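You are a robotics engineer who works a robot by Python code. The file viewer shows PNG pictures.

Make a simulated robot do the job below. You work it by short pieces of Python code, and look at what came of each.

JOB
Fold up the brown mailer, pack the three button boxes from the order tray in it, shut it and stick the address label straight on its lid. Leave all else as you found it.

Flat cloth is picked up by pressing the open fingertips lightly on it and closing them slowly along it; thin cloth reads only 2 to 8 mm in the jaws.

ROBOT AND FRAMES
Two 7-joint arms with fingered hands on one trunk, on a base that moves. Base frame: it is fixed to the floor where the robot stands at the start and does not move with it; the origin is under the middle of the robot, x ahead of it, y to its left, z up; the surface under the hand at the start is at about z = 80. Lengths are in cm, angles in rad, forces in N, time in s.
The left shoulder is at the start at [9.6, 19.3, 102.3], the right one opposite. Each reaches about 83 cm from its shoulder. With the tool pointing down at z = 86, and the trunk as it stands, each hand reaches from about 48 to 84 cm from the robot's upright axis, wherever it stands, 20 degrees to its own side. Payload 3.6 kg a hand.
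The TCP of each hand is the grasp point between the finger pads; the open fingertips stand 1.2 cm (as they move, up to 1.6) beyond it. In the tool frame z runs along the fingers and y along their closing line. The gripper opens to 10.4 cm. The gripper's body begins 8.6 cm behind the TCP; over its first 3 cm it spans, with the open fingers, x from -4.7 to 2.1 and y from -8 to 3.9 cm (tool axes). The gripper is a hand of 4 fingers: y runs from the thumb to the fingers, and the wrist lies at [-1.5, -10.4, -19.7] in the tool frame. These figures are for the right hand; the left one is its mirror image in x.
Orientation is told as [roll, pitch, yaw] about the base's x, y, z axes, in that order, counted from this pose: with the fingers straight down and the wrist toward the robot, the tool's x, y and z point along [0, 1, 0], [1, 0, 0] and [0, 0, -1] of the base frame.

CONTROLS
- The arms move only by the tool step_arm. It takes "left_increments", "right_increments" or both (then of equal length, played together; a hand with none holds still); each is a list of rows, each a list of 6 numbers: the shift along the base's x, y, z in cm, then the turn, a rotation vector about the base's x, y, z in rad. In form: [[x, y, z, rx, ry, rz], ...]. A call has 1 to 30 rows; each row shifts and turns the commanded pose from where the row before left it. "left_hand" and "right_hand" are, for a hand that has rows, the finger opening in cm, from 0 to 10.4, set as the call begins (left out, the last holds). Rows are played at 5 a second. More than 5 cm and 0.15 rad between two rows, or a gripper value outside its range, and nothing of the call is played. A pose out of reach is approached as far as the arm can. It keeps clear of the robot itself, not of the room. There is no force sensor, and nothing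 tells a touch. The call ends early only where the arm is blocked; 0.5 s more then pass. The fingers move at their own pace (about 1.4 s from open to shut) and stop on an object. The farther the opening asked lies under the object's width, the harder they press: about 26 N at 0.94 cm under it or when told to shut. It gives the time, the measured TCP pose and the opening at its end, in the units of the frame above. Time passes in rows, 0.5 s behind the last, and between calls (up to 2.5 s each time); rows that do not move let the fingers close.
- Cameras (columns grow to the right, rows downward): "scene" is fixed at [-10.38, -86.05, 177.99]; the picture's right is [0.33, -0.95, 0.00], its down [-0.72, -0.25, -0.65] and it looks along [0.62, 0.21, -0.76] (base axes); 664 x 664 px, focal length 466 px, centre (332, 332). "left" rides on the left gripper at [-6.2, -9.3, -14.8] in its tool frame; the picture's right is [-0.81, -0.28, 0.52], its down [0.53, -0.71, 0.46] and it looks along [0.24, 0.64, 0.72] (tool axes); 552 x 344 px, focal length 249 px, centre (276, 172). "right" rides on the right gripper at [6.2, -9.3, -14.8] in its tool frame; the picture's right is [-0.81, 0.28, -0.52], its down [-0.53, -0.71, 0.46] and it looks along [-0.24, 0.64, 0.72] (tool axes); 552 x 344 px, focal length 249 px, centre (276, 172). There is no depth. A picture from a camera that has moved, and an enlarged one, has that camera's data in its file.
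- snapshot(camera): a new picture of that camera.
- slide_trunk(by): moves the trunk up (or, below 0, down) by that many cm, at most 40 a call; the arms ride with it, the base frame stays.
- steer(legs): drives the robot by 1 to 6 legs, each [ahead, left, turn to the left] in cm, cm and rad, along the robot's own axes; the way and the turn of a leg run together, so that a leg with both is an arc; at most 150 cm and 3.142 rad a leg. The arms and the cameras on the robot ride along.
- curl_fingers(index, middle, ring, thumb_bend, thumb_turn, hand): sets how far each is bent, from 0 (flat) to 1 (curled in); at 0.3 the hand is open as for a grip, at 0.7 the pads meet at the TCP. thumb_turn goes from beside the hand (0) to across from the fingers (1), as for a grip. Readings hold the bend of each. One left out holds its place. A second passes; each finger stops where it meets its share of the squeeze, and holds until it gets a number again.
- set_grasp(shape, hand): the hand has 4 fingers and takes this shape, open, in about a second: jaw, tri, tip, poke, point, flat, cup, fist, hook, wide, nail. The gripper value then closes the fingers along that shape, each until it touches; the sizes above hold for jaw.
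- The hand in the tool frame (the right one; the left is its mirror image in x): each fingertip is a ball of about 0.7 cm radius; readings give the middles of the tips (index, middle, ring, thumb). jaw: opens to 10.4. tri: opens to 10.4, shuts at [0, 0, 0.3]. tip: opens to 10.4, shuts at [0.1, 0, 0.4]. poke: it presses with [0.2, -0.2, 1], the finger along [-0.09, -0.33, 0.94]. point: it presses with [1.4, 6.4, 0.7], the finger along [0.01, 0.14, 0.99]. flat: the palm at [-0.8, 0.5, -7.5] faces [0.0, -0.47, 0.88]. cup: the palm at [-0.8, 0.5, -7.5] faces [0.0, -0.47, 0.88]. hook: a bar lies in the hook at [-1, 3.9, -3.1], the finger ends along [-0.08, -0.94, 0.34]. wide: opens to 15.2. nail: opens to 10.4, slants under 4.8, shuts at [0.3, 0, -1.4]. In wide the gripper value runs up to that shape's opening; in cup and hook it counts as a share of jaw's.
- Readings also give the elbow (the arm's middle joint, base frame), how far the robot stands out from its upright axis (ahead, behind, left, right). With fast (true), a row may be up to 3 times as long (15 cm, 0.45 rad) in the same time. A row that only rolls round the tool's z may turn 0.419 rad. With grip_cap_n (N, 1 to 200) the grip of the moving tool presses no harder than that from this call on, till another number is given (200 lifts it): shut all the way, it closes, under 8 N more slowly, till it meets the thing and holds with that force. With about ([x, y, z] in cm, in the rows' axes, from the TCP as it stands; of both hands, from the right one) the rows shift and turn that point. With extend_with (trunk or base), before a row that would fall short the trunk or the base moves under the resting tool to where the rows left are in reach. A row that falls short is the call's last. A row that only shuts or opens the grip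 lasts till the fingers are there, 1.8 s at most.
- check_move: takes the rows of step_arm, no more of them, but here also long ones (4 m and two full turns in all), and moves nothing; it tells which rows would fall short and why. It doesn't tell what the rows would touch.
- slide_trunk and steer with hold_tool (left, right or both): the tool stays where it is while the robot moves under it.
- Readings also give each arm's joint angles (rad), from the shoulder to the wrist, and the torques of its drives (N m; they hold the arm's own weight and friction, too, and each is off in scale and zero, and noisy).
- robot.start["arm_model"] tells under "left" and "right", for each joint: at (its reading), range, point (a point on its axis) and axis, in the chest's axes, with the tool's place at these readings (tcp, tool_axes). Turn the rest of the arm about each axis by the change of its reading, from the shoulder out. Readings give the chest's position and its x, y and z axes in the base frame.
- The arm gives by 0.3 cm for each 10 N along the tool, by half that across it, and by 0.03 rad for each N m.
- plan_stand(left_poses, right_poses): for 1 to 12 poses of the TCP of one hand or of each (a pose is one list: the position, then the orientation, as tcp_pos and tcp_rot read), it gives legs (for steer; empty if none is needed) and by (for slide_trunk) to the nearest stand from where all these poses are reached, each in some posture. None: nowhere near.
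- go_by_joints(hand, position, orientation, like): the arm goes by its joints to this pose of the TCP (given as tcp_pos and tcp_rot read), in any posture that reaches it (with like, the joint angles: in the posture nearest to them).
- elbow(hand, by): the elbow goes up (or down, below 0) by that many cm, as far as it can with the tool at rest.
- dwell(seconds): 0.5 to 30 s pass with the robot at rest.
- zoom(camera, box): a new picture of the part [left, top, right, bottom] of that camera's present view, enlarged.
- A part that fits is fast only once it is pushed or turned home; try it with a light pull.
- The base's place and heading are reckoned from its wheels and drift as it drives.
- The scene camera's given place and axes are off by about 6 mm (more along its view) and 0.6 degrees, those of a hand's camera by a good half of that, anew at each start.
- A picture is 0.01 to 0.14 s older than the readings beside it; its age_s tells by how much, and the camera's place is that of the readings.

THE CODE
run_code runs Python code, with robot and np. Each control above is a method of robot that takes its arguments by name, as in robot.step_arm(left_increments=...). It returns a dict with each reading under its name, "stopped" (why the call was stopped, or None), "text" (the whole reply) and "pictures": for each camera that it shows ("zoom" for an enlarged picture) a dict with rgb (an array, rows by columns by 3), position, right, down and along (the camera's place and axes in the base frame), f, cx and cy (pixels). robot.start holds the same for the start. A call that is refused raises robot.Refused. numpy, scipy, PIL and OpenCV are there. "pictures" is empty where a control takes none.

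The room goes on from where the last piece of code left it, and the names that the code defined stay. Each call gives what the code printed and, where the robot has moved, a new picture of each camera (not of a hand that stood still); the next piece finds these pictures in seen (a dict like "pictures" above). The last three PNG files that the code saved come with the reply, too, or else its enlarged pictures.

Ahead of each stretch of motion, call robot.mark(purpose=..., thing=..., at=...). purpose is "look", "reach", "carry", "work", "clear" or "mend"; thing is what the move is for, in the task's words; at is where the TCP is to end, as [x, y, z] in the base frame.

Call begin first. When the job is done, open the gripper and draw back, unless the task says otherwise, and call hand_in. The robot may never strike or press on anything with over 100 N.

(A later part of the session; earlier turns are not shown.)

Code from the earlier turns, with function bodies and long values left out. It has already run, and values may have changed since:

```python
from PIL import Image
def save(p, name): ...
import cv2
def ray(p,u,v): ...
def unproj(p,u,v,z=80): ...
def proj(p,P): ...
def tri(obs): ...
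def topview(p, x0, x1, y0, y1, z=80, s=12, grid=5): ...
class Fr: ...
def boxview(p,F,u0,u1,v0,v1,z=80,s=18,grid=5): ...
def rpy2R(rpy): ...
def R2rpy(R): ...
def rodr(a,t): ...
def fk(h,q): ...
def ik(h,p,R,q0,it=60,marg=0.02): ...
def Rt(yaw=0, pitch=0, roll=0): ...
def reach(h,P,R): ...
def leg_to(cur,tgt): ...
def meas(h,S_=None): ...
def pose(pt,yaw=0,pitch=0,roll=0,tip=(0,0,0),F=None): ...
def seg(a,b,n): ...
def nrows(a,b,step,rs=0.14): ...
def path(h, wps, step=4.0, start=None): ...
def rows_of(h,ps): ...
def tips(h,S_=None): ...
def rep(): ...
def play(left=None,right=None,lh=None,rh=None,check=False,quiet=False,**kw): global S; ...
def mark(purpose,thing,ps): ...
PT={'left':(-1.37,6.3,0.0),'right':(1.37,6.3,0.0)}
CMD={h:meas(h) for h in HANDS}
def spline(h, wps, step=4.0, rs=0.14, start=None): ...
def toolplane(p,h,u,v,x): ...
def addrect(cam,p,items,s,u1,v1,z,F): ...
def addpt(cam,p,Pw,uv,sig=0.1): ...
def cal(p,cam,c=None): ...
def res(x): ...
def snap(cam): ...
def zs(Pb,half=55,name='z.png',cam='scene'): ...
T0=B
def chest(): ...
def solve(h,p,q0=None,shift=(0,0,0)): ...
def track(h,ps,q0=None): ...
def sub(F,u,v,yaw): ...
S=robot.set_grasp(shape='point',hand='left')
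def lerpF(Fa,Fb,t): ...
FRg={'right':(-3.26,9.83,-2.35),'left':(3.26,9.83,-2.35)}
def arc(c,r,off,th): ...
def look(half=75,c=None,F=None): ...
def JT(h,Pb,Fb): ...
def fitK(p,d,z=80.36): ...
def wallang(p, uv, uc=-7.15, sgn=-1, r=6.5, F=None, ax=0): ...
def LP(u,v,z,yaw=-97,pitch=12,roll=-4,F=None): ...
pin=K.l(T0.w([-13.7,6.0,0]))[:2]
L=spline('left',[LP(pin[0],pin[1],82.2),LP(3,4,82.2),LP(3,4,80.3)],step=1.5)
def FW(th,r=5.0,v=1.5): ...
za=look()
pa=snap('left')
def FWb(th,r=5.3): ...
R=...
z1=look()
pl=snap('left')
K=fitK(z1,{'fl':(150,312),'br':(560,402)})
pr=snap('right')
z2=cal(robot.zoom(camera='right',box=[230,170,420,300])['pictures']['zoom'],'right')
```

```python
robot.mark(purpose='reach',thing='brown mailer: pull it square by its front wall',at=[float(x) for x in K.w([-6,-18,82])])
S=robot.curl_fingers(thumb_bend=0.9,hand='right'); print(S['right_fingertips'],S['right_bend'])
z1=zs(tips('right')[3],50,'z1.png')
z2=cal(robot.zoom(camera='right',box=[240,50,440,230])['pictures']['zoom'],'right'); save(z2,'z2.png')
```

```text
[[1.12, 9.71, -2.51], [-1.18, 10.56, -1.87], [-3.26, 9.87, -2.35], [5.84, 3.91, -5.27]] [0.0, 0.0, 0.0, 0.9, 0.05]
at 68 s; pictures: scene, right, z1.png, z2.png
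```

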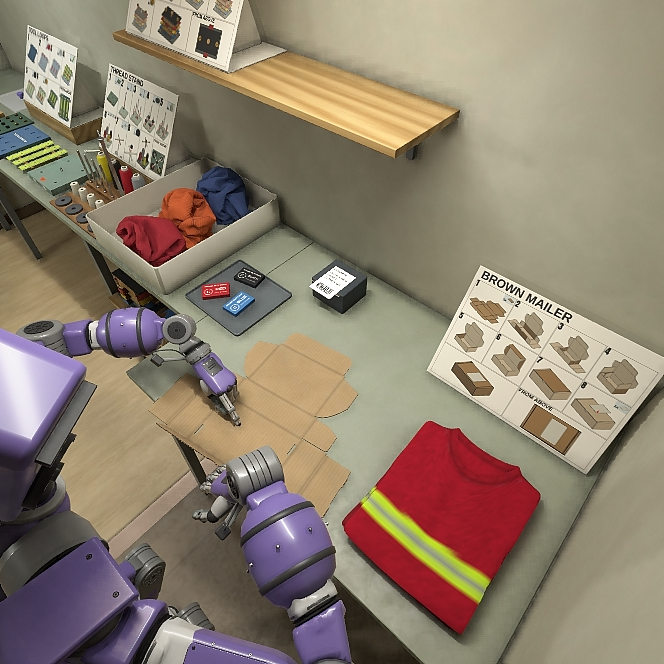

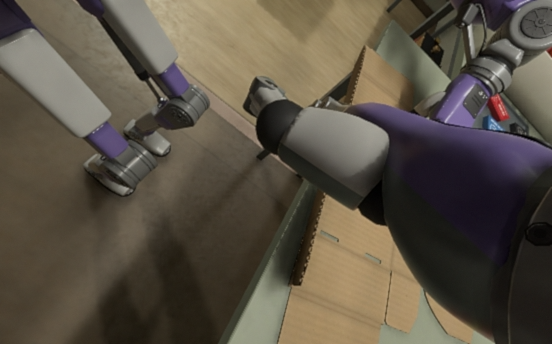

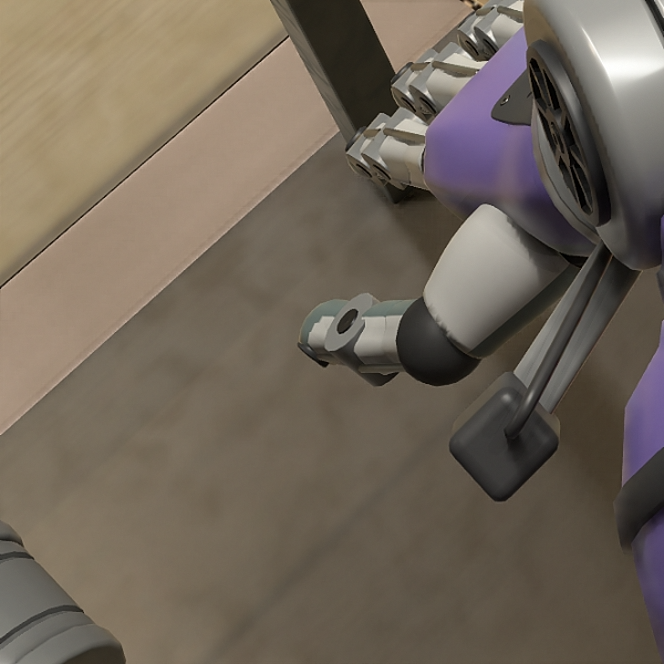

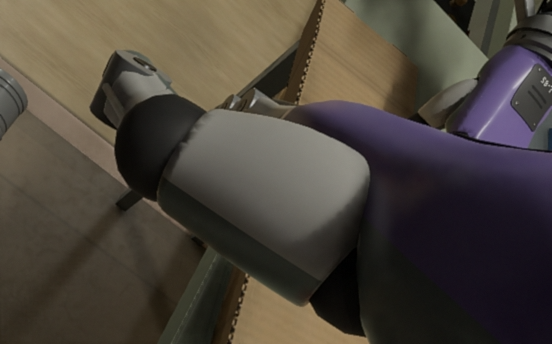

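```python
S=robot.curl_fingers(thumb_bend=1.0,thumb_turn=1.0,hand='right'); print(S['right_fingertips'],S['right_bend'])
z2=cal(robot.zoom(camera='right',box=[230,110,430,290])['pictures']['zoom'],'right'); save(z2,'z2.png')
```

```text
[[1.12, 9.71, -2.51], [-1.18, 10.56, -1.87], [-3.26, 9.87, -2.35], [3.57, 4.01, -4.49]] [0.0, 0.0, 0.0, 0.99, 0.06]
at 69 s; pictures: scene, right, left, z2.png
```

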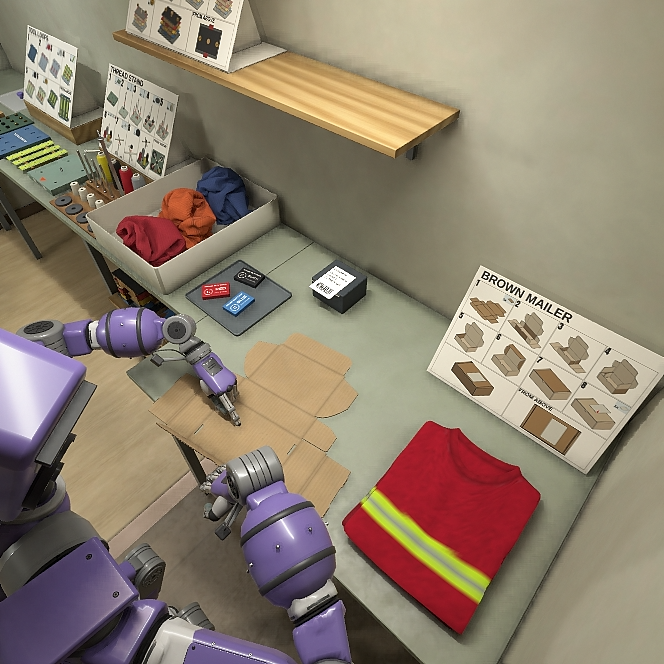

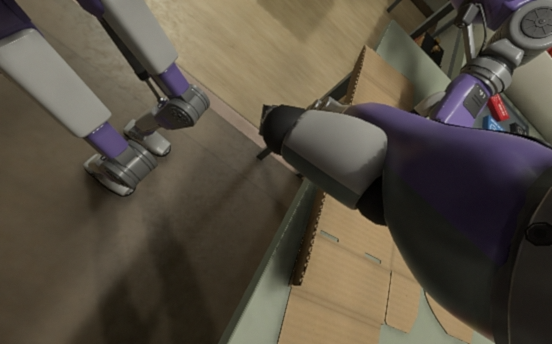

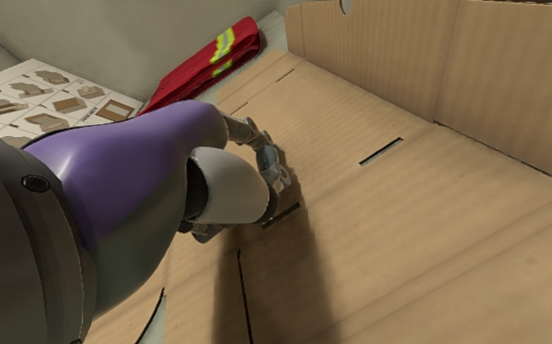

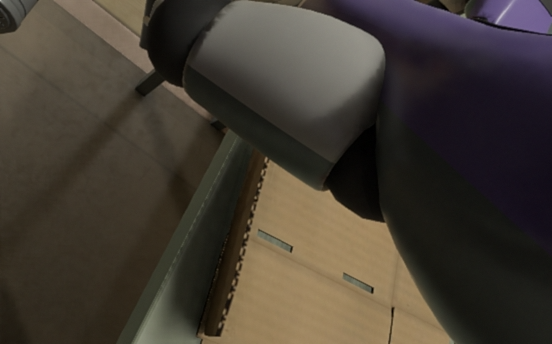

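```python
r=robot.snapshot(camera='right'); print(r['text']); print(r.keys()); save(r['pictures']['right'],'z2.png')
z1=zs(tips('right')[3],50,'z1.png')
```

```text
taken
dict_keys(['stopped', 'text', 'taken', 'pictures'])
at 69 s; pictures: z2.png, z1.png
```

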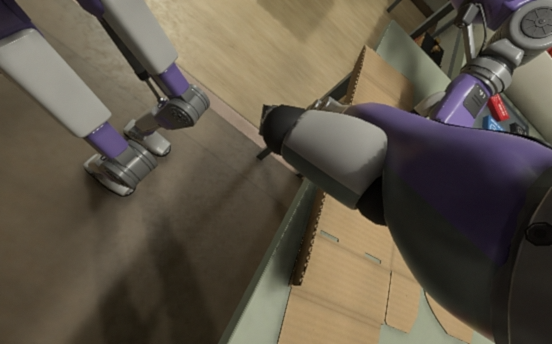

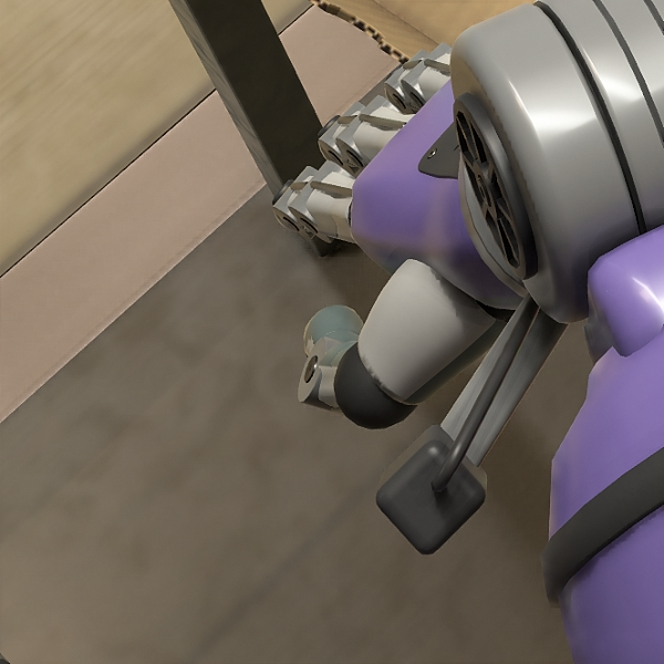

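```python
def RP(u,v,z,yaw=92,pitch=12,roll=0,F=None): return pose([u,v,z],yaw,pitch,roll,tip=PT['right'],F=F or K)
pin=K.l(T0.w([-8.95,4.35,0]))[:2]
L=spline('left',[LP(pin[0],pin[1],82.3),LP(-5.5,8,82,-93,12,0),LP(-5.8,8,81.35,-93,12,0)],step=2.5)
R=spline('right',[RP(-6,-8,90),RP(-5.3,-8,84),RP(-5.8,-8,81.35)],step=2.5)
K2=sub(T0,-15.9,0.4,0)
Fs=[lerpF(K,K2,t) for t in np.linspace(0,1,8)]
L2=[LP(-6.75,8,81.35,-93,12,0,F=F) for F in Fs]; R2=[RP(-6.75,-8,81.35,F=F) for F in Fs]
n=max(len(L),len(R)); L=[CMD['left']]*(n-len(L))+L; R=R+[R[-1]]*(n-len(R))
r=play(L+L2,R+R2,check=True)
if 'every row' in r['text']:
    mark('reach','brown mailer: front wall',R)
    S=robot.set_grasp(shape='point',hand='right')
    play(L,R,quiet=True)
    mark('carry','brown mailer: pull square over the table edge',R2)
    play(L2,R2)
    zsn=zs([-10,0,80],125,None)
    Image.fromarray(boxview(zsn,T0,-34,24,-29,29,z=80.36,s=15)).save('b_s.png')
```

```text
18 rows: every row is in reach
left fingertips at the last pose, as now bent (base frame): [[23.7, -37.2, 81.4], [29.4, -31.0, 85.5], [30.9, -31.4, 86.1], [25.0, -33.7, 83.4]]
right fingertips at the last pose, as now bent (base frame): [[18.7, -49.2, 84.5], [21.2, -49.1, 84.1], [22.8, -50.7, 84.4], [14.3, -53.9, 85.3]]
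t 74.9 stopped None
left point open 9.59 tcp [-20.99  14.46  79.98] err [-0.03 -0.02 -0.06] rerr [-0.15  0.01  0.2 ] elb [-39.28  48.3  102.26]
   idx [-22.68   8.37  81.24] thb [-22.9   12.13  83.25] tool [-1.39, 6.29, 0.07] [-1.79, 3.06, -2.69] q [ 1.37  1.32 -1.13  2.2   1.98 -0.87 -1.09]
right point open 0.01 tcp [-21.12 -13.6   80.02] err [-0.06  0.11 -0.02] rerr [-0.25 -0.12  0.18] elb [-38.22 -48.97 102.57]
   idx [-22.81  -7.6   81.26] thb [-23.05 -11.16  83.34] tool [1.46, 6.18, 0.02] [1.83, 3.13, -2.74] q [ 1.47  1.29 -1.24  2.22  1.93 -0.83 -1.01]
at 75 s; pictures: scene, right, left, b_s.png
```

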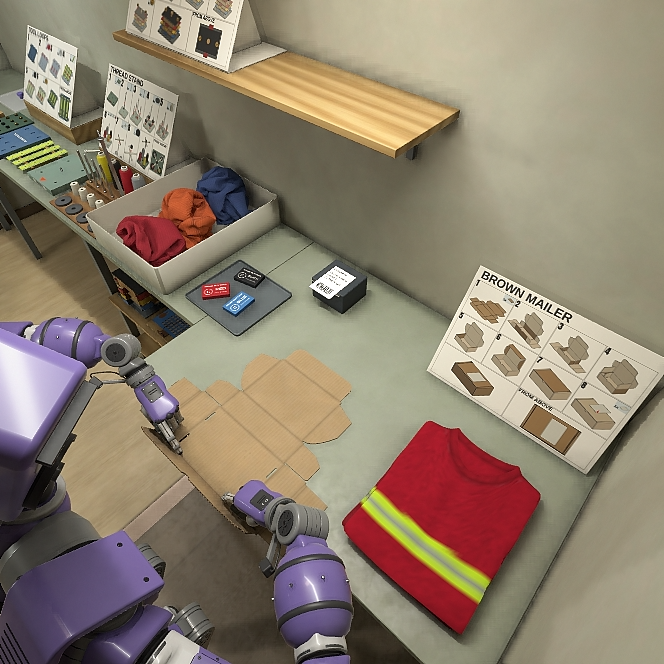

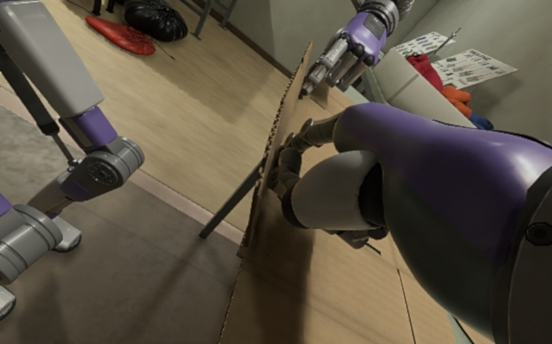

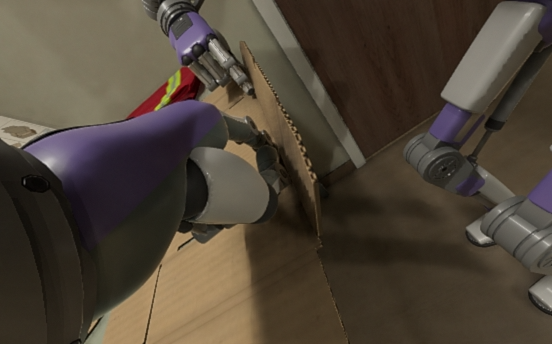

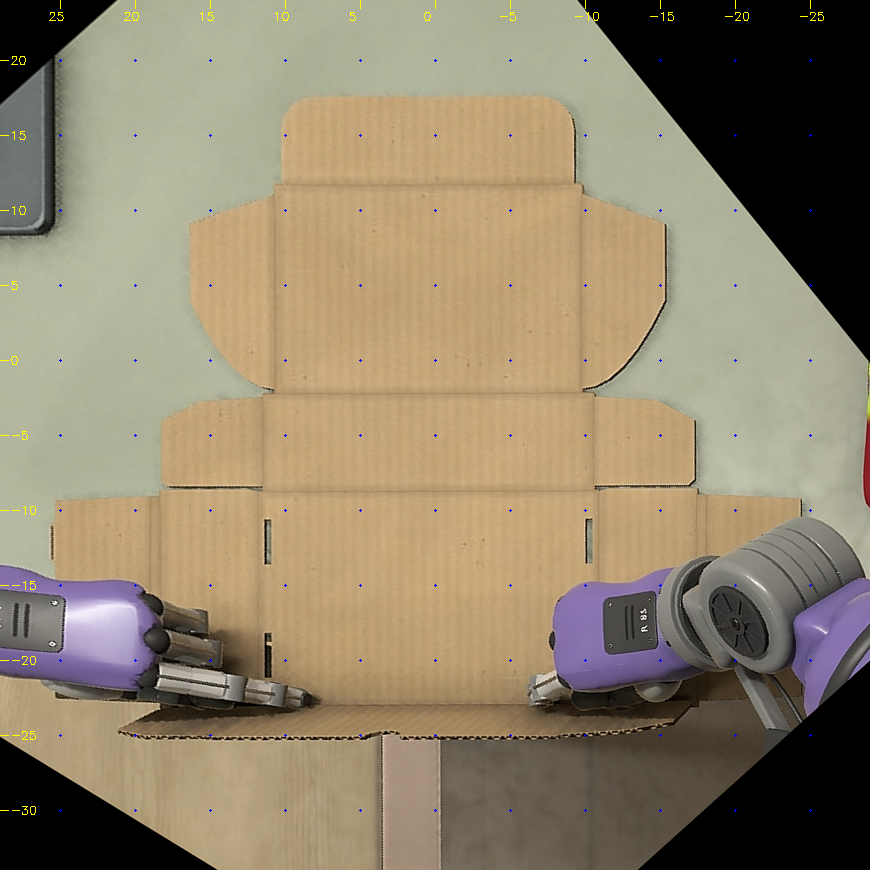

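```python
K=sub(T0,-15.85,0.45,0.0)
def caps(a,b,r,n=4): return [list(np.array(a)+(np.array(b)-np.array(a))*t)+[r] for t in np.linspace(0,1,n)]
BODY=sum([caps((x,-3.2,-11.0),(x,1.3,-7.0),1.7) for x in (0.6,-1.2,-3.0)],[])+caps((-1.5,-5.5,-13.2),(-1.5,-7.1,-15.3),3.6,2)+[[-1.5,-10.4,-19.7,5.3],[7,-10.3,-16,2.3]]
def finger(pts,r=0.8): return sum([caps(a,b,r,3) for a,b in zip(pts[:-1],pts[1:])],[])
CURL=finger([(-1.1,2.8,-6.3),(-1.1,3.2,-2.1),(-1,0.5,-3),(-0.9,-0.7,-5.5)])+finger([(-3.3,2.3,-6.4),(-3.1,2.8,-2.4),(-2.8,0.2,-3.4),(-2.5,-1,-6)])
THP=caps((0.8,-3.3,-9),(1.4,-2.6,-4.6),1.5)+finger([(1.4,-2.6,-4.6),(1.8,0.6,-2.0),(1.85,3.0,-2.7)])
MODEL={'point':np.array(BODY+CURL+THP+finger([(1.12,2.54,-6.34),(1.25,5.3,-3.9),(1.37,6.08,-1.58),(1.37,6.3,0)])),
       'long':np.array(BODY+CURL+THP+finger([(1.12,2.54,-6.34),(1.12,6.1,-4.45),(1.12,8.3,-3.25),(1.12,9.71,-2.51)]))}
def cloud(h,p,shape,F=None):
    M=MODEL[shape].copy()
    if h=='left': M[:,0]*=-1
    return (F or K).l(p[0]+M[:,:3]@p[1].T),M[:,3]
def overlay(pic,name,items):
    im=pic['rgb'].copy()
    for h,shape in items:
        P,r=cloud(h,meas(h),shape); W=K.w(P); uv=proj(pic,W); d=(W-pic['position'])@pic['along']
        for (a,b),rr,dd in zip(uv,r,d):
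            if dd>1: cv2.circle(im,(int(a),int(b)),int(rr*pic['f']/dd),(0,255,0),1)
    Image.fromarray(im).save(name)
z1=look(110,[-6,0,86]); overlay(z1,'z1.png',[('left','point'),('right','point')])
def maxth(p):
    P,r=cloud('left',p,'point'); m=(P[:,1]-r<16.5)
    du=P[m,0]-7.15;dz=P[m,2]-80.3; rho=np.hypot(du,dz)
    return np.min(np.degrees(np.arctan2(dz,du))-np.degrees(np.arcsin(np.clip(r[m]/rho,0,1))))
for u,v,yaw,pit,rol in [(3,2,-90,12,0),(3,2,-90,12,25),(3,2,-60,12,15),(3,2,-60,25,20),(2,2,-60,25,20),(2,2,-45,25,10),(2,2,-70,20,25)]:
    p=LP(u,v,80.9,yaw,pit,rol); P,r=cloud('left',p,'point')
    # clearance to the front wall (leaning 66 deg) and to the floor
    n=np.array([np.sin(np.radians(66)),np.cos(np.radians(66))]); a=np.array([-n[1],n[0]]); Q=np.c_[P[:,0]+7.15,P[:,2]-80.3]; s=np.clip(Q@a,0,6.5)
    dv=np.maximum(np.abs(P[:,1])-17.7,0)
    print(u,v,yaw,pit,rol,'max',round(maxth(p)),'front',(np.hypot(np.linalg.norm(Q-np.outer(s,a),axis=1),dv)-r).min().round(1),'floor',(P[:-9,2]-r[:-9]-80.36).min().round(1),solve('left',p)[:2])
```

```text
3 2 -90 12 0 max 61 front 8.3 floor 0.5 (array([ 1.49,  0.96, -1.12,  1.89,  1.84, -0.97, -0.92]), np.float64(0.0017476007990131171))
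3 2 -90 12 25 max 90 front 3.4 floor 0.3 (array([ 1.4 ,  1.1 , -1.13,  2.16,  1.47, -0.64, -0.94]), np.float64(0.013234535104742642))
3 2 -60 12 15 max 113 front 4.1 floor 0.4 (array([ 1.32,  1.13, -1.17,  2.44,  0.63, -0.8 ,  0.25]), np.float64(0.0007164389864220577))
3 2 -60 25 20 max -185 front 1.2 floor -1.0 (array([ 0.92,  1.15, -0.91,  2.37,  0.46, -0.45,  0.12]), np.float64(0.017639284575383666))
2 2 -60 25 20 max -185 front 0.5 floor -1.0 (array([ 0.88,  1.17, -0.9 ,  2.4 ,  0.41, -0.45,  0.15]), np.float64(0.0003287424219946348))
2 2 -45 25 10 max -184 front -1.1 floor -0.9 (array([ 0.37,  0.74, -0.36,  2.49,  0.46, -0.81, -0.03]), np.float64(0.15323995119977046))
2 2 -70 20 25 max 119 front 1.8 floor -0.5 (array([ 1.13,  1.19, -1.07,  2.37,  0.7 , -0.45, -0.16]), np.float64(0.00046760069763048))
at 75 s; pictures: z1.png
```

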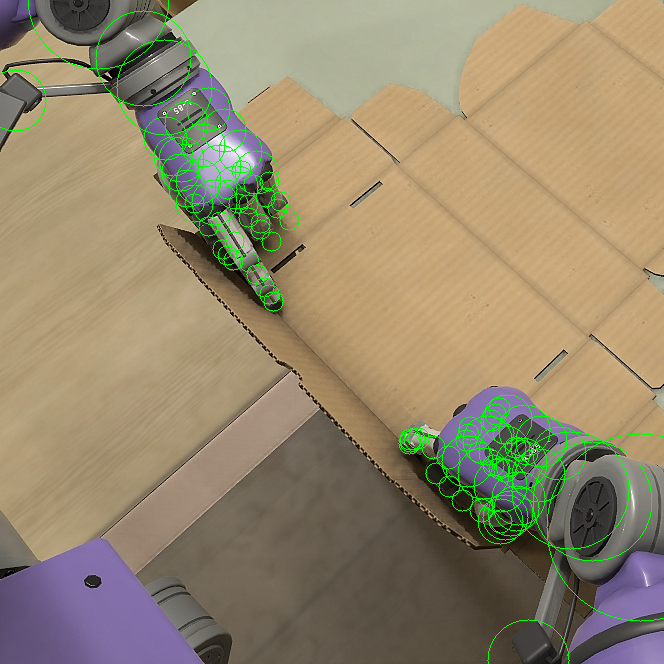

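```python
def clearL(p):
    P,r=cloud('left',p,'point')
    n=np.array([np.sin(np.radians(66)),np.cos(np.radians(66))]); a=np.array([-n[1],n[0]]); Q=np.c_[P[:,0]+7.15,P[:,2]-80.3]; s=np.clip(Q@a,0,6.5)
    dv=np.maximum(np.abs(P[:,1])-17.7,0)
    return 'max',round(maxth(p)),'front',(np.hypot(np.linalg.norm(Q-np.outer(s,a),axis=1),dv)-r).min().round(1),'floor',(P[:-9,2]-r[:-9]-80.36).min().round(1),solve('left',p)[:2]
for a in [(2.5,2,-60,8,25),(2.5,2,-65,8,30),(2.5,2,-55,5,25),(2.5,2,-60,10,22)]: print(a,clearL(LP(a[0],a[1],80.9,*a[2:])))
LG={'right':(1.12,9.71,-2.51),'left':(-1.12,9.71,-2.51)}
def RL(u,v,z,yaw=90,pitch=-5,roll=0,F=None): return pose([u,v,z],yaw,pitch,roll,tip=LG['right'],F=F or K)
P,r=cloud('right',RL(14.4,-15.5,81.3),'long'); print('lowest',(P[:,2]-r).min(),'over vest',(P[:,2]-r)[P[:,1]-r<-28.5].min())
R=spline('right',[RP(-5.5,-9,84),RP(8,-15,86,90,3),RL(14.4,-15.5,84)],step=3.5)
R2=path('right',[RL(14.4,-15.5,81.3),RL(14.0,-8,81.3)],start=R[-1])
r=play(None,R+R2,check=True)
```

```text
(2.5, 2, -60, 8, 25) ('max', 119, 'front', np.float64(3.3), 'floor', np.float64(0.6), (array([ 1.52,  1.07, -1.4 ,  2.49,  0.43, -0.96,  0.37]), np.float64(1.03736487112115)))
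(2.5, 2, -65, 8, 30) ('max', 119, 'front', np.float64(3.4), 'floor', np.float64(0.6), (array([ 1.53,  1.1 , -1.44,  2.49,  0.37, -0.89,  0.29]), np.float64(0.8884457171560461)))
(2.5, 2, -55, 5, 25) ('max', 120, 'front', np.float64(2.9), 'floor', np.float64(0.9), (array([ 1.6 ,  0.97, -1.45,  2.49,  0.44, -1.17,  0.49]), np.float64(1.917587267808162)))
(2.5, 2, -60, 10, 22) ('max', 118, 'front', np.float64(3.4), 'floor', np.float64(0.5), (array([ 1.45,  1.11, -1.35,  2.49,  0.44, -0.89,  0.36]), np.float64(0.393508620808155)))
lowest 80.50000000000003 over vest 82.95493411223545
11 rows: every row is in reach
right fingertips at the last pose, as now bent (base frame): [[34.9, -63.3, 79.1], [34.6, -70.1, 85.5], [35.8, -70.9, 85.9], [33.4, -65.8, 82.0]]
at 75 s; pictures: scene
```

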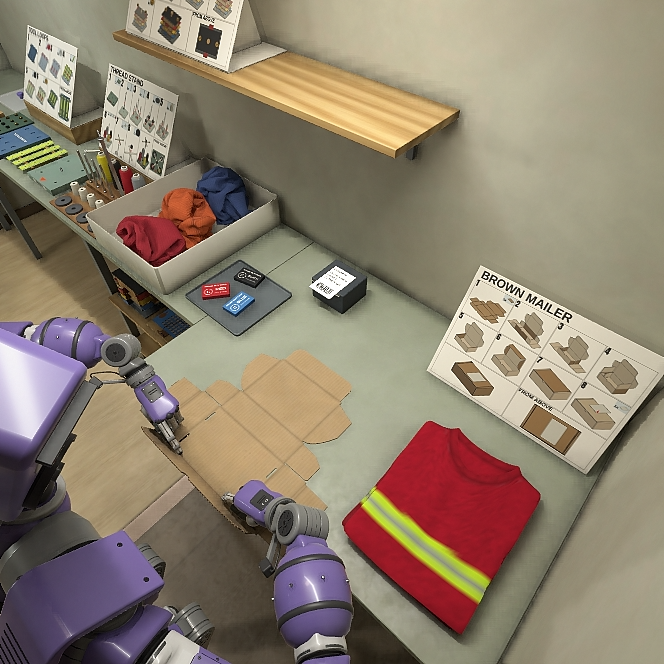

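```python
R=spline('right',[RP(-5.5,-9,84),RP(8,-15,86.5,90,3),RL(14.4,-16,86)],step=3.5)
mark('reach','brown mailer: back wall',R)
play(None,R,quiet=True)
S=robot.curl_fingers(index=0.0,hand='right'); print(S['right_fingertips'],S['right_bend'])
z1=look(110,[6,-8,84]); overlay(z1,'z1.png',[('left','point'),('right','long')])
```

```text
[[1.14, 9.4, -2.22], [-0.9, -0.64, -5.82], [-2.51, -1.0, -6.19], [1.83, 3.13, -2.74]] [0.02, 1.0, 1.0, 0.99, 0.87]
at 78 s; pictures: scene, right, z1.png
```

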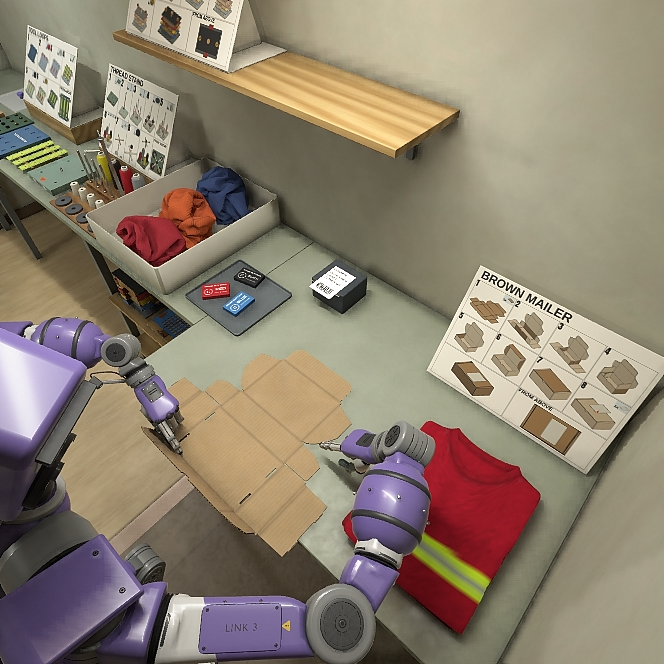

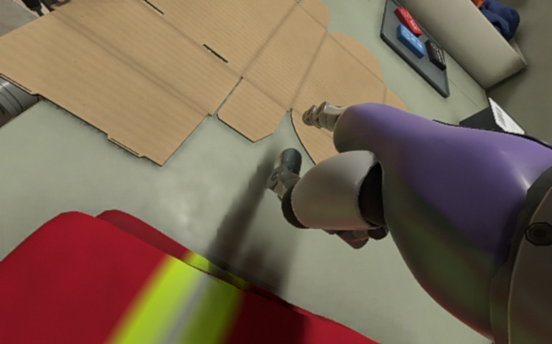

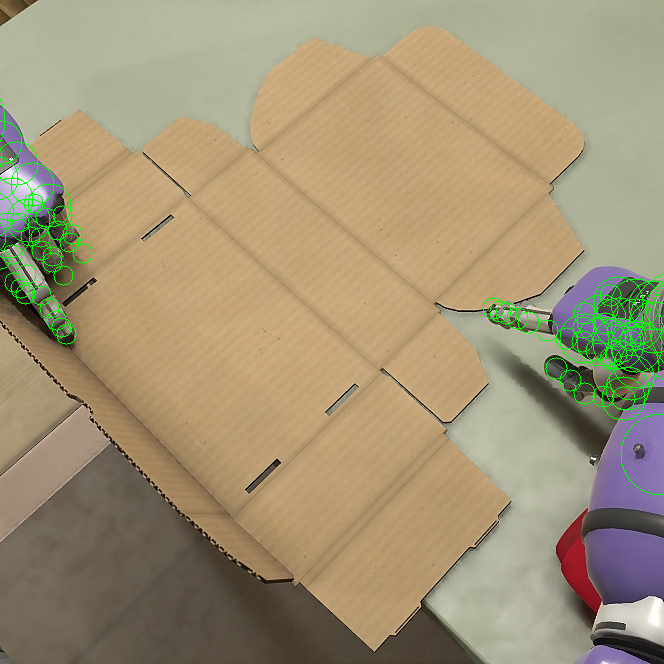

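```python
LG={'right':(1.14,9.55,-2.35),'left':(-1.14,9.55,-2.35)}
L=path('left',[(LP(-6.7,8,80.9,-95,10,0),0.3),(LP(-6.6,8,79.7,-97,10,11),0.25)])
R=path('right',[RL(14.4,-16,81.9)],step=0.8)
r=play(L,R,check=True)
if 'every row' in r['text']:
    mark('work','brown mailer: tip it to get under the back wall',L)
    play(L,R)
    z1=look(110,[6,-4,84])
```

```text
7 rows: every row is in reach
left fingertips at the last pose, as now bent (base frame): [[23.9, -37.2, 79.8], [29.2, -31.2, 84.5], [30.5, -31.6, 85.4], [25.0, -33.7, 81.8]]
right fingertips at the last pose, as now bent (base frame): [[33.8, -67.7, 81.7], [31.8, -77.4, 86.2], [33.1, -78.3, 86.6], [30.7, -73.1, 82.8]]
t 80.2 stopped None
left point open 0.0 tcp [-20.14  14.22  79.05] err [ 0.01 -0.2   0.16] rerr [-0.33 -0.01  0.  ] elb [-39.87  48.37 102.89]
   idx [-22.45   8.25  79.82] thb [-22.8   11.99  81.84] tool [-1.39, 6.29, 0.07] [-1.79, 3.06, -2.69] q [ 1.32  1.33 -1.13  2.25  1.86 -0.77 -1.21]
right fingers open 5.02 tcp [ -0.26 -25.37  80.39] err [ 0.05 -0.11 -0.  ] rerr [-0.21 -0.    0.2 ] elb [-26.39 -41.74 101.99]
   idx [ -1.51 -15.61  81.94] thb [ -2.1  -22.01  82.83] tool [1.21, 9.59, -2.43] [1.83, 3.13, -2.74] q [ 1.78  0.87 -1.22  1.28  1.85 -1.37 -1.26]
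at 80 s; pictures: scene, right, left, z1.png
```

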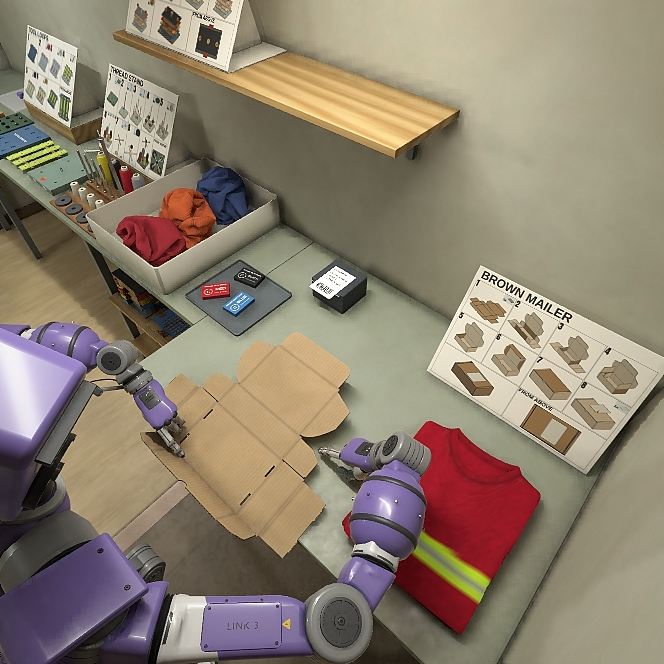

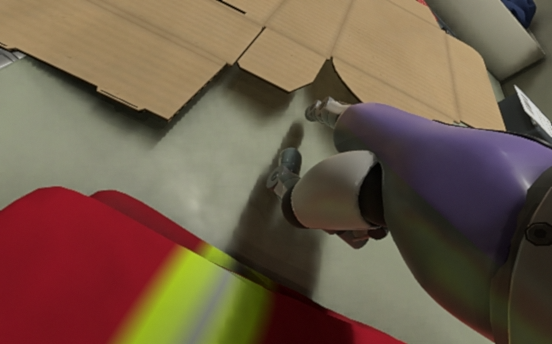

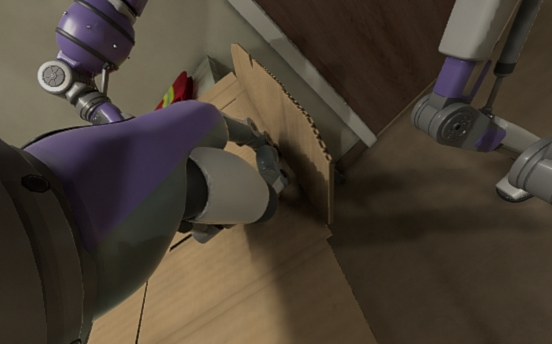

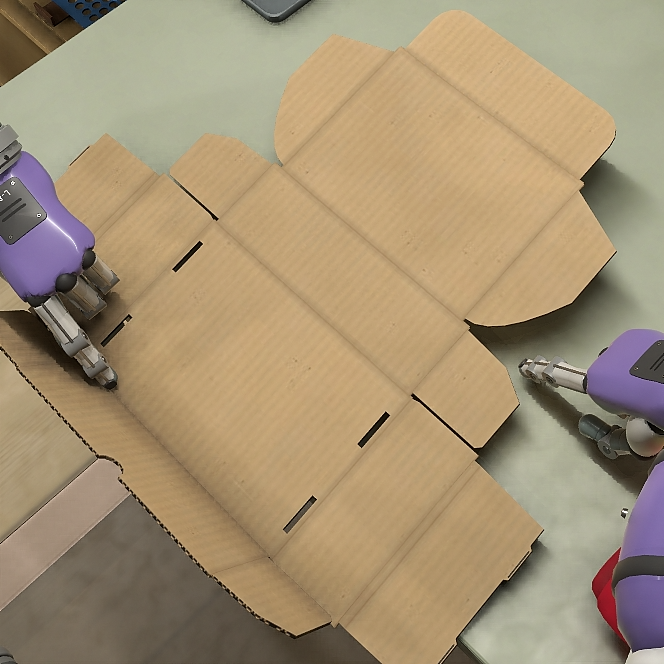

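```python
pr=snap('right')
X,e=tri([(z1,466,321),(pr,331,57)]); print(K.l(X),e)
X,e=tri([(z1,413,394),(pr,265,26)]); print(K.l(X),e)
X,e=tri([(z1,544,529),(pr,168,119)]); print(K.l(X),e)
```

```text
[ 13.25 -10.59  84.19] [0.04756695431443815, 0.047566954314449]
[  6.93 -11.33  82.87] [0.08486650578164037, 0.08486650578162462]
[  6.13 -25.    82.72] [0.07441933223797535, 0.07441933223797009]
at 80 s; pictures: none, as the robot has not moved
```

```python
R=path('right',[RL(14.0,-12,81.3),RL(14.0,-8,81.2)],step=2.0)
LPIN=lambda z: LP(2.5,2,z,-66,12,17)
L=spline('left',[LP(-6.2,8,82.5,-92,10,8),LP(2.5,2,83.8,-66,12,17),LPIN(82.3)],step=2.5)
L+=path('left',[LPIN(80.1)],step=0.45,start=L[-1])
r=play(L,R,check=True)
if 'every row' in r['text']:
    mark('reach','brown mailer: back wall',R)
    play(None,R,quiet=True)
    mark('work','brown mailer: hold the base down',L)
    play(L,None)
    z1=look(110,[6,-4,84])
```

```text
11 rows: every row is in reach
left fingertips at the last pose, as now bent (base frame): [[29.9, -46.4, 80.2], [30.9, -38.3, 84.8], [32.1, -38.0, 85.8], [28.9, -42.7, 82.0]]
right fingertips at the last pose, as now bent (base frame): [[36.6, -59.9, 81.2], [34.7, -69.9, 85.5], [35.9, -70.8, 85.9], [33.5, -65.6, 82.1]]
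t 84.6 stopped None
left point open 0.0 tcp [-14.49   8.47  80.03] err [-0.18 -0.3   0.78] rerr [-1.56 -0.7  -0.36] elb [-36.69  46.53  98.21]
   idx [-13.56   1.99  81.19] thb [-15.99   5.24  82.7 ] tool [-1.39, 6.5, -0.09] [-1.79, 3.06, -2.69] q [ 1.3   1.15 -1.16  2.4   0.72 -0.68  0.07]
right fingers open 4.42 tcp [ -0.72 -17.37  79.55] err [-0.01 -0.1  -0.14] rerr [-0.5   0.12 -0.21] elb [-24.6  -39.49 101.26]
   idx [-2.33 -8.24 80.54] thb [ -2.53 -13.98  81.98] tool [1.65, 8.98, -1.86] [1.83, 3.13, -2.74] q [ 1.8   0.78 -1.29  1.4   1.79 -1.26 -1.05]
at 85 s; pictures: scene, right, left, z1.png
```

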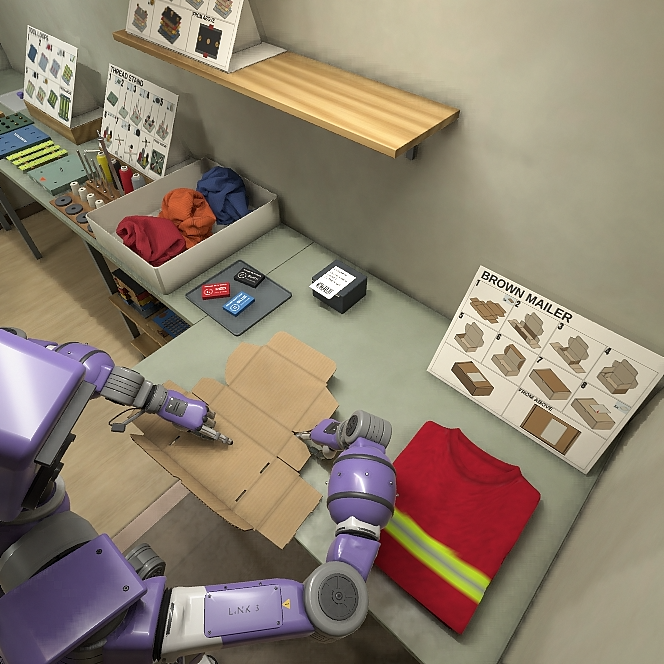

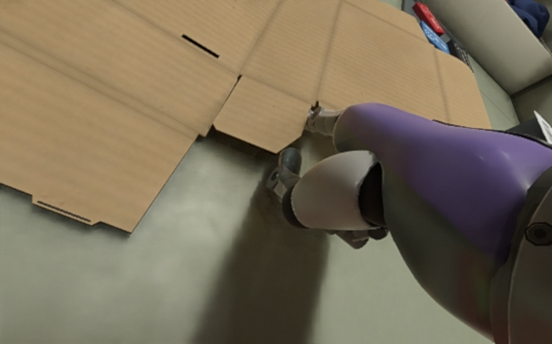

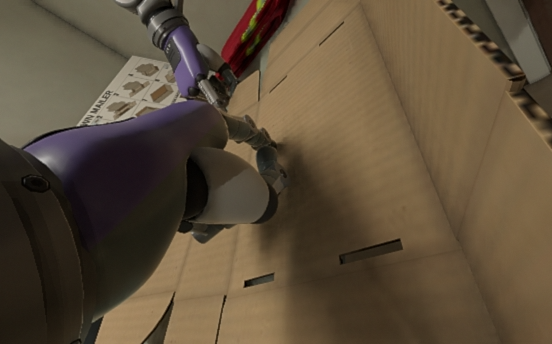

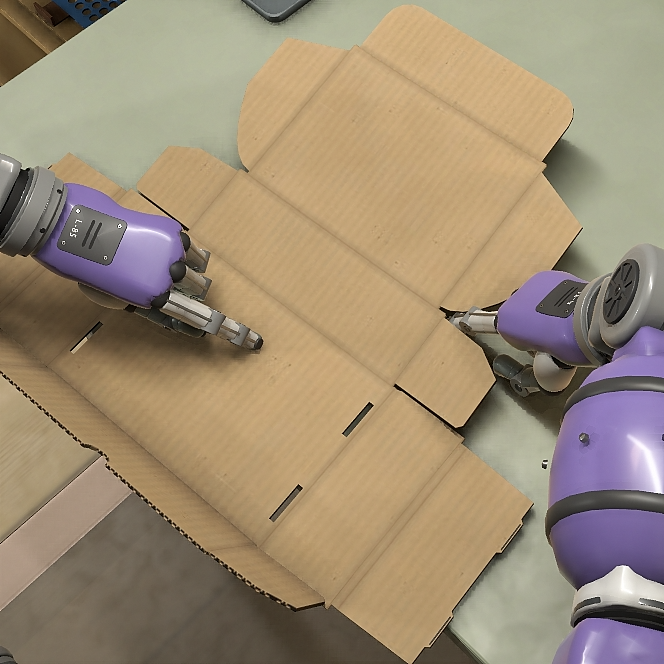

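```python
pr=snap('right');pl=snap('left')
for n,o in {'br':[(z1,358,419),(pr,200,46),(pl,278,83)],'fr':[(z1,286,503),(pl,330,33)],'fl':[(z1,86,337),(pl,371,251)],'notch':[(z1,441,307),(pr,316,101)],'crease r':[(z1,394,385),(pr,240,75)],'side corner':[(z1,534,501),(pr,131,232)]}.items():
    X,e=tri(o); print(n,K.l(X),np.round(e,2))
print(K.l(unproj(pl,259,280,80.36)))
```

```text
br [ 3.63 -8.99 80.67] [0.18 0.22 0.13]
fr [-3.93 -9.52 80.41] [0.09 0.09]
fl [-5.91 11.66 80.39] [0.11 0.11]
notch [13.75 -7.27 81.7 ] [0.03 0.03]
crease r [ 7.3  -8.61 80.15] [0. 0.]
side corner [  7.63 -22.86  81.12] [0.2 0.2]
[ 2.05 12.13 80.36]
at 86 s; pictures: none, as the robot has not moved
```

```python
Kold=K; K=sub(Kold,-1.14,1.33,np.radians(5.3))
print(K.l(T0.w(tips('right')))[0],K.l(T0.w(tips('left')))[0],maxth(meas('left')))
def BW(th,r=7.7,v=-7.0,yaw=88,pitch=None,off=0.9):
    t=np.radians(th); pit=np.interp(th,[20,55,110,160],[-5,8,5,-20]) if pitch is None else pitch
    return RL(7.15+r*np.cos(t)+off*np.sin(t),v,80.3+r*np.sin(t)-off*np.cos(t),yaw,pit)
R=path('right',[(RL(14.6,-9.5,81.4,86,-5),0.8),(BW(19,v=-7.5),1.0),BW(30),BW(42),BW(54)])
R2=path('right',[BW(t) for t in (66,78,90,98)],start=R[-1])
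r=play(None,R+R2,check=True)
if 'every row' in r['text']:
    mark('work','brown mailer: raise the back wall',R)
    play(None,R)
    z1=look(110,[6,-4,86])
```

```text
[ 13.67 -11.33  80.54] [ 3.43 -0.11 81.19] 99.09596194431842
12 rows: every row is in reach
right fingertips at the last pose, as now bent (base frame): [[30.3, -54.3, 87.8], [29.3, -64.9, 90.5], [30.6, -65.7, 90.8], [28.0, -60.1, 87.8]]
t 87.8 stopped None
left point open 0.0 tcp [-14.63   8.32  80.34] err [-0.32 -0.45  1.09] rerr [-2.74 -0.82 -0.88] elb [-37.05  46.91  98.56]
   idx [-13.85   2.04  81.63] thb [-16.17   5.16  83.07] tool [-1.39, 6.31, -0.14] [-1.79, 3.06, -2.69] q [ 1.3   1.17 -1.16  2.41  0.74 -0.64  0.06]
right fingers open 4.74 tcp [ -2.03 -13.72  82.31] err [ 0.3  -0.6  -0.09] rerr [-0.41 -0.02 -1.55] elb [-25.34 -40.16 100.08]
   idx [-3.04 -4.84 85.44] thb [ -3.94 -11.01  85.42] tool [0.74, 9.23, -1.99] [1.83, 3.13, -2.74] q [ 1.72  0.79 -1.16  1.45  1.94 -1.23 -1.12]
at 88 s; pictures: scene, right, left, z1.png
```

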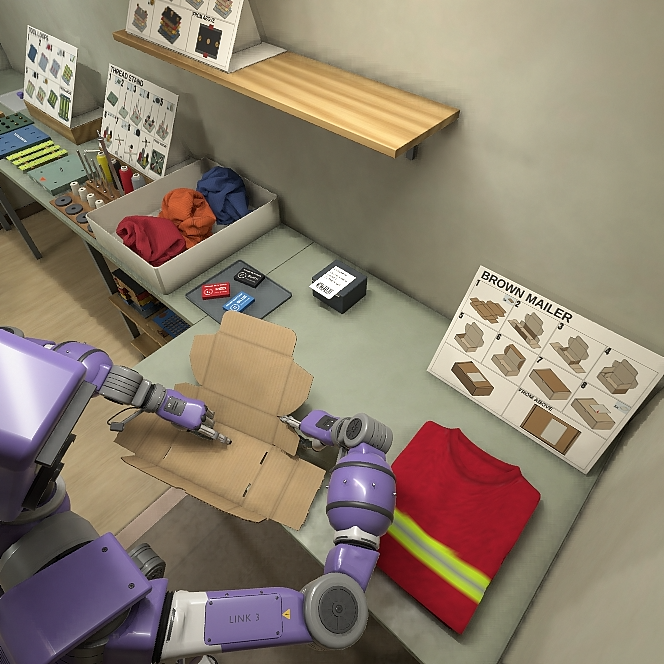

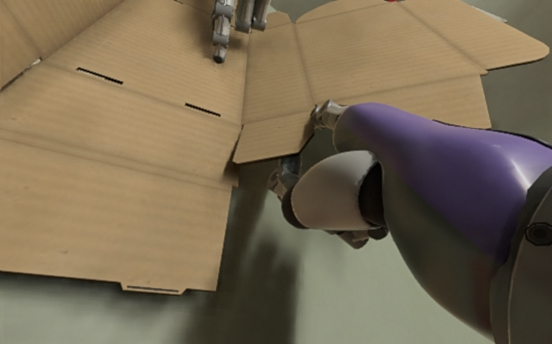

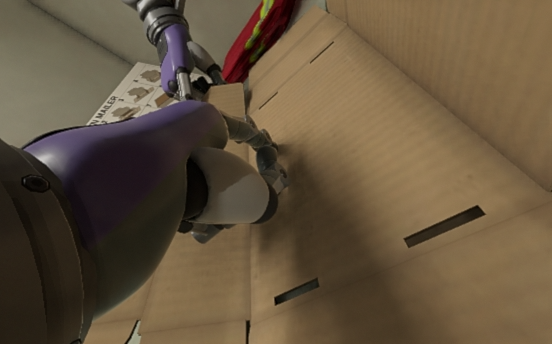

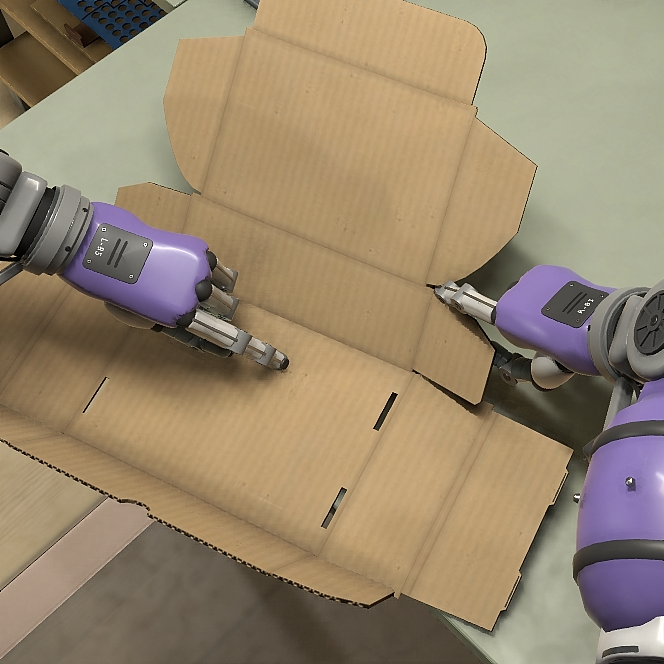

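```python
pr=snap('right');pl=snap('left')
Q={}
for n,o in {'br':[(z1,386,411),(pr,203,109),(pl,267,100)],'fr':[(z1,334,508),(pr,101,76),(pl,322,52)],'fl':[(z1,97,395),(pl,444,226)],'notch':[(z1,428,286),(pr,315,106)],'crease r':[(z1,412,370),(pr,243,124)],'lid r':[(z1,477,106),(pr,487,72)],'side corner':[(z1,572,451),(pr,217,291)]}.items():
    X,e=tri(o); Q[n]=X; print(n,T0.l(X),np.round(e,2))
print(tips('right'),tips('left')[0])
z2=zs(tips('right')[0],25,'z2.png'); z3=zs(tips('right')[0],50,'z3.png','right')
```

```text
br [-11.15  -6.77  81.4 ] [0.16 0.18 0.1 ]
fr [-18.33  -8.94  80.12] [0.15 0.19 0.13]
fl [-24.44  11.32  79.33] [0.12 0.12]
notch [-3.63 -4.25 86.85] [0.06 0.06]
crease r [-7.79 -6.35 82.42] [0.02 0.02]
lid r [ 5.81 -0.67 96.44] [0.15 0.15]
side corner [ -3.87 -18.93  80.77] [0.07 0.07]
[[ -3.04  -4.84  85.44]
 [ -1.08 -15.05  88.  ]
 [  0.54 -15.41  88.33]
 [ -3.94 -11.01  85.42]] [-13.85   2.04  81.63]
at 89 s; pictures: z2.png, z3.png
```

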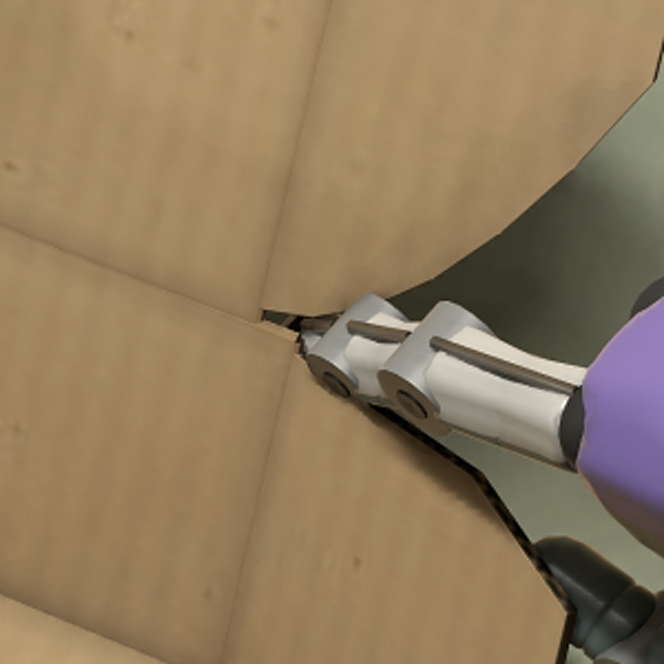

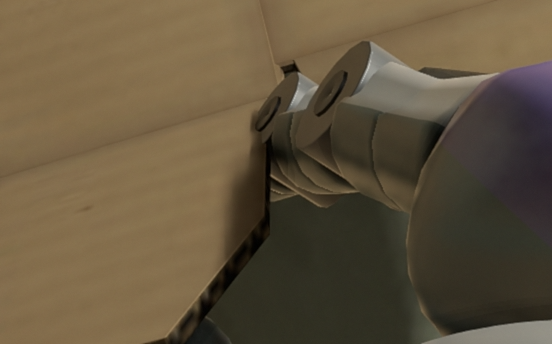

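```python
K=sub(T0,-17.75,2.3,np.radians(16.8))
print('max',maxth(meas('left')))
def BK(th,v=-10.8,r=6.7):
    t=np.radians(th); return RL(7.15+r*np.cos(t)+0.3,v,80.3+r*np.sin(t)-0.8,77,8)
R=path('right',[BK(62),BK(70),BK(78)],step=1.0)
mark('work','brown mailer: raise the back wall',R)
play(None,R)
za=look(110,[4,-4,86]); save(za,'za.png')
R=path('right',[BK(62,-11),BK(46,-11.3),BK(34,-12.5),RL(13.3,-16,83.6,77,0),RL(12.5,-20.5,85.5,75,0)],step=2.0)
mark('clear','brown mailer: back wall',R)
play(None,R)
z1=look(110,[4,-4,86])
```

```text
max 79.18318283356781
t 90.6 stopped None
left point open 0.0 tcp [-14.63   8.25  79.98] err [-0.32 -0.52  0.73] rerr [-1.88 -0.51 -0.77] elb [-36.46  46.38  98.18]
   idx [-13.9    1.89  81.15] thb [-16.14   5.04  82.67] tool [-1.48, 6.33, -0.14] [-1.79, 3.06, -2.69] q [ 1.3   1.16 -1.16  2.41  0.73 -0.67  0.06]
right fingers open 5.26 tcp [ -4.2  -14.62  82.45] err [ 0.22 -0.11  0.05] rerr [-0.32 -0.02 -1.08] elb [-27.3  -41.76 100.57]
   idx [-5.96 -5.35 86.34] thb [ -6.16 -11.98  85.58] tool [1.31, 9.78, -2.61] [1.83, 3.13, -2.74] q [ 1.71  0.87 -1.18  1.55  1.98 -1.21 -1.13]
t 93.1 stopped None
left point open 9.61 tcp [-14.32   8.47  79.8 ] err [-0.01 -0.3   0.55] rerr [-1.14 -0.37  0.12] elb [-36.66  46.13  98.03]
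   idx [-13.37   2.14  80.88] thb [-15.78   5.21  82.46] tool [-1.37, 6.34, -0.09] [-1.79, 3.06, -2.69] q [ 1.3   1.14 -1.16  2.4   0.71 -0.69  0.08]
right fingers open 5.02 tcp [  1.81 -23.2   83.14] err [ 0.23  0.02 -0.01] rerr [0.   0.   0.29] elb [-24.77 -39.87 102.63]
   idx [  0.21 -13.67  85.62] thb [ -0.14 -20.14  85.88] tool [1.25, 9.59, -2.48] [1.83, 3.13, -2.74] q [ 1.83  0.79 -1.19  1.16  1.93 -1.44 -1.32]
at 93 s; pictures: scene, right, left, za.png, z1.png
```

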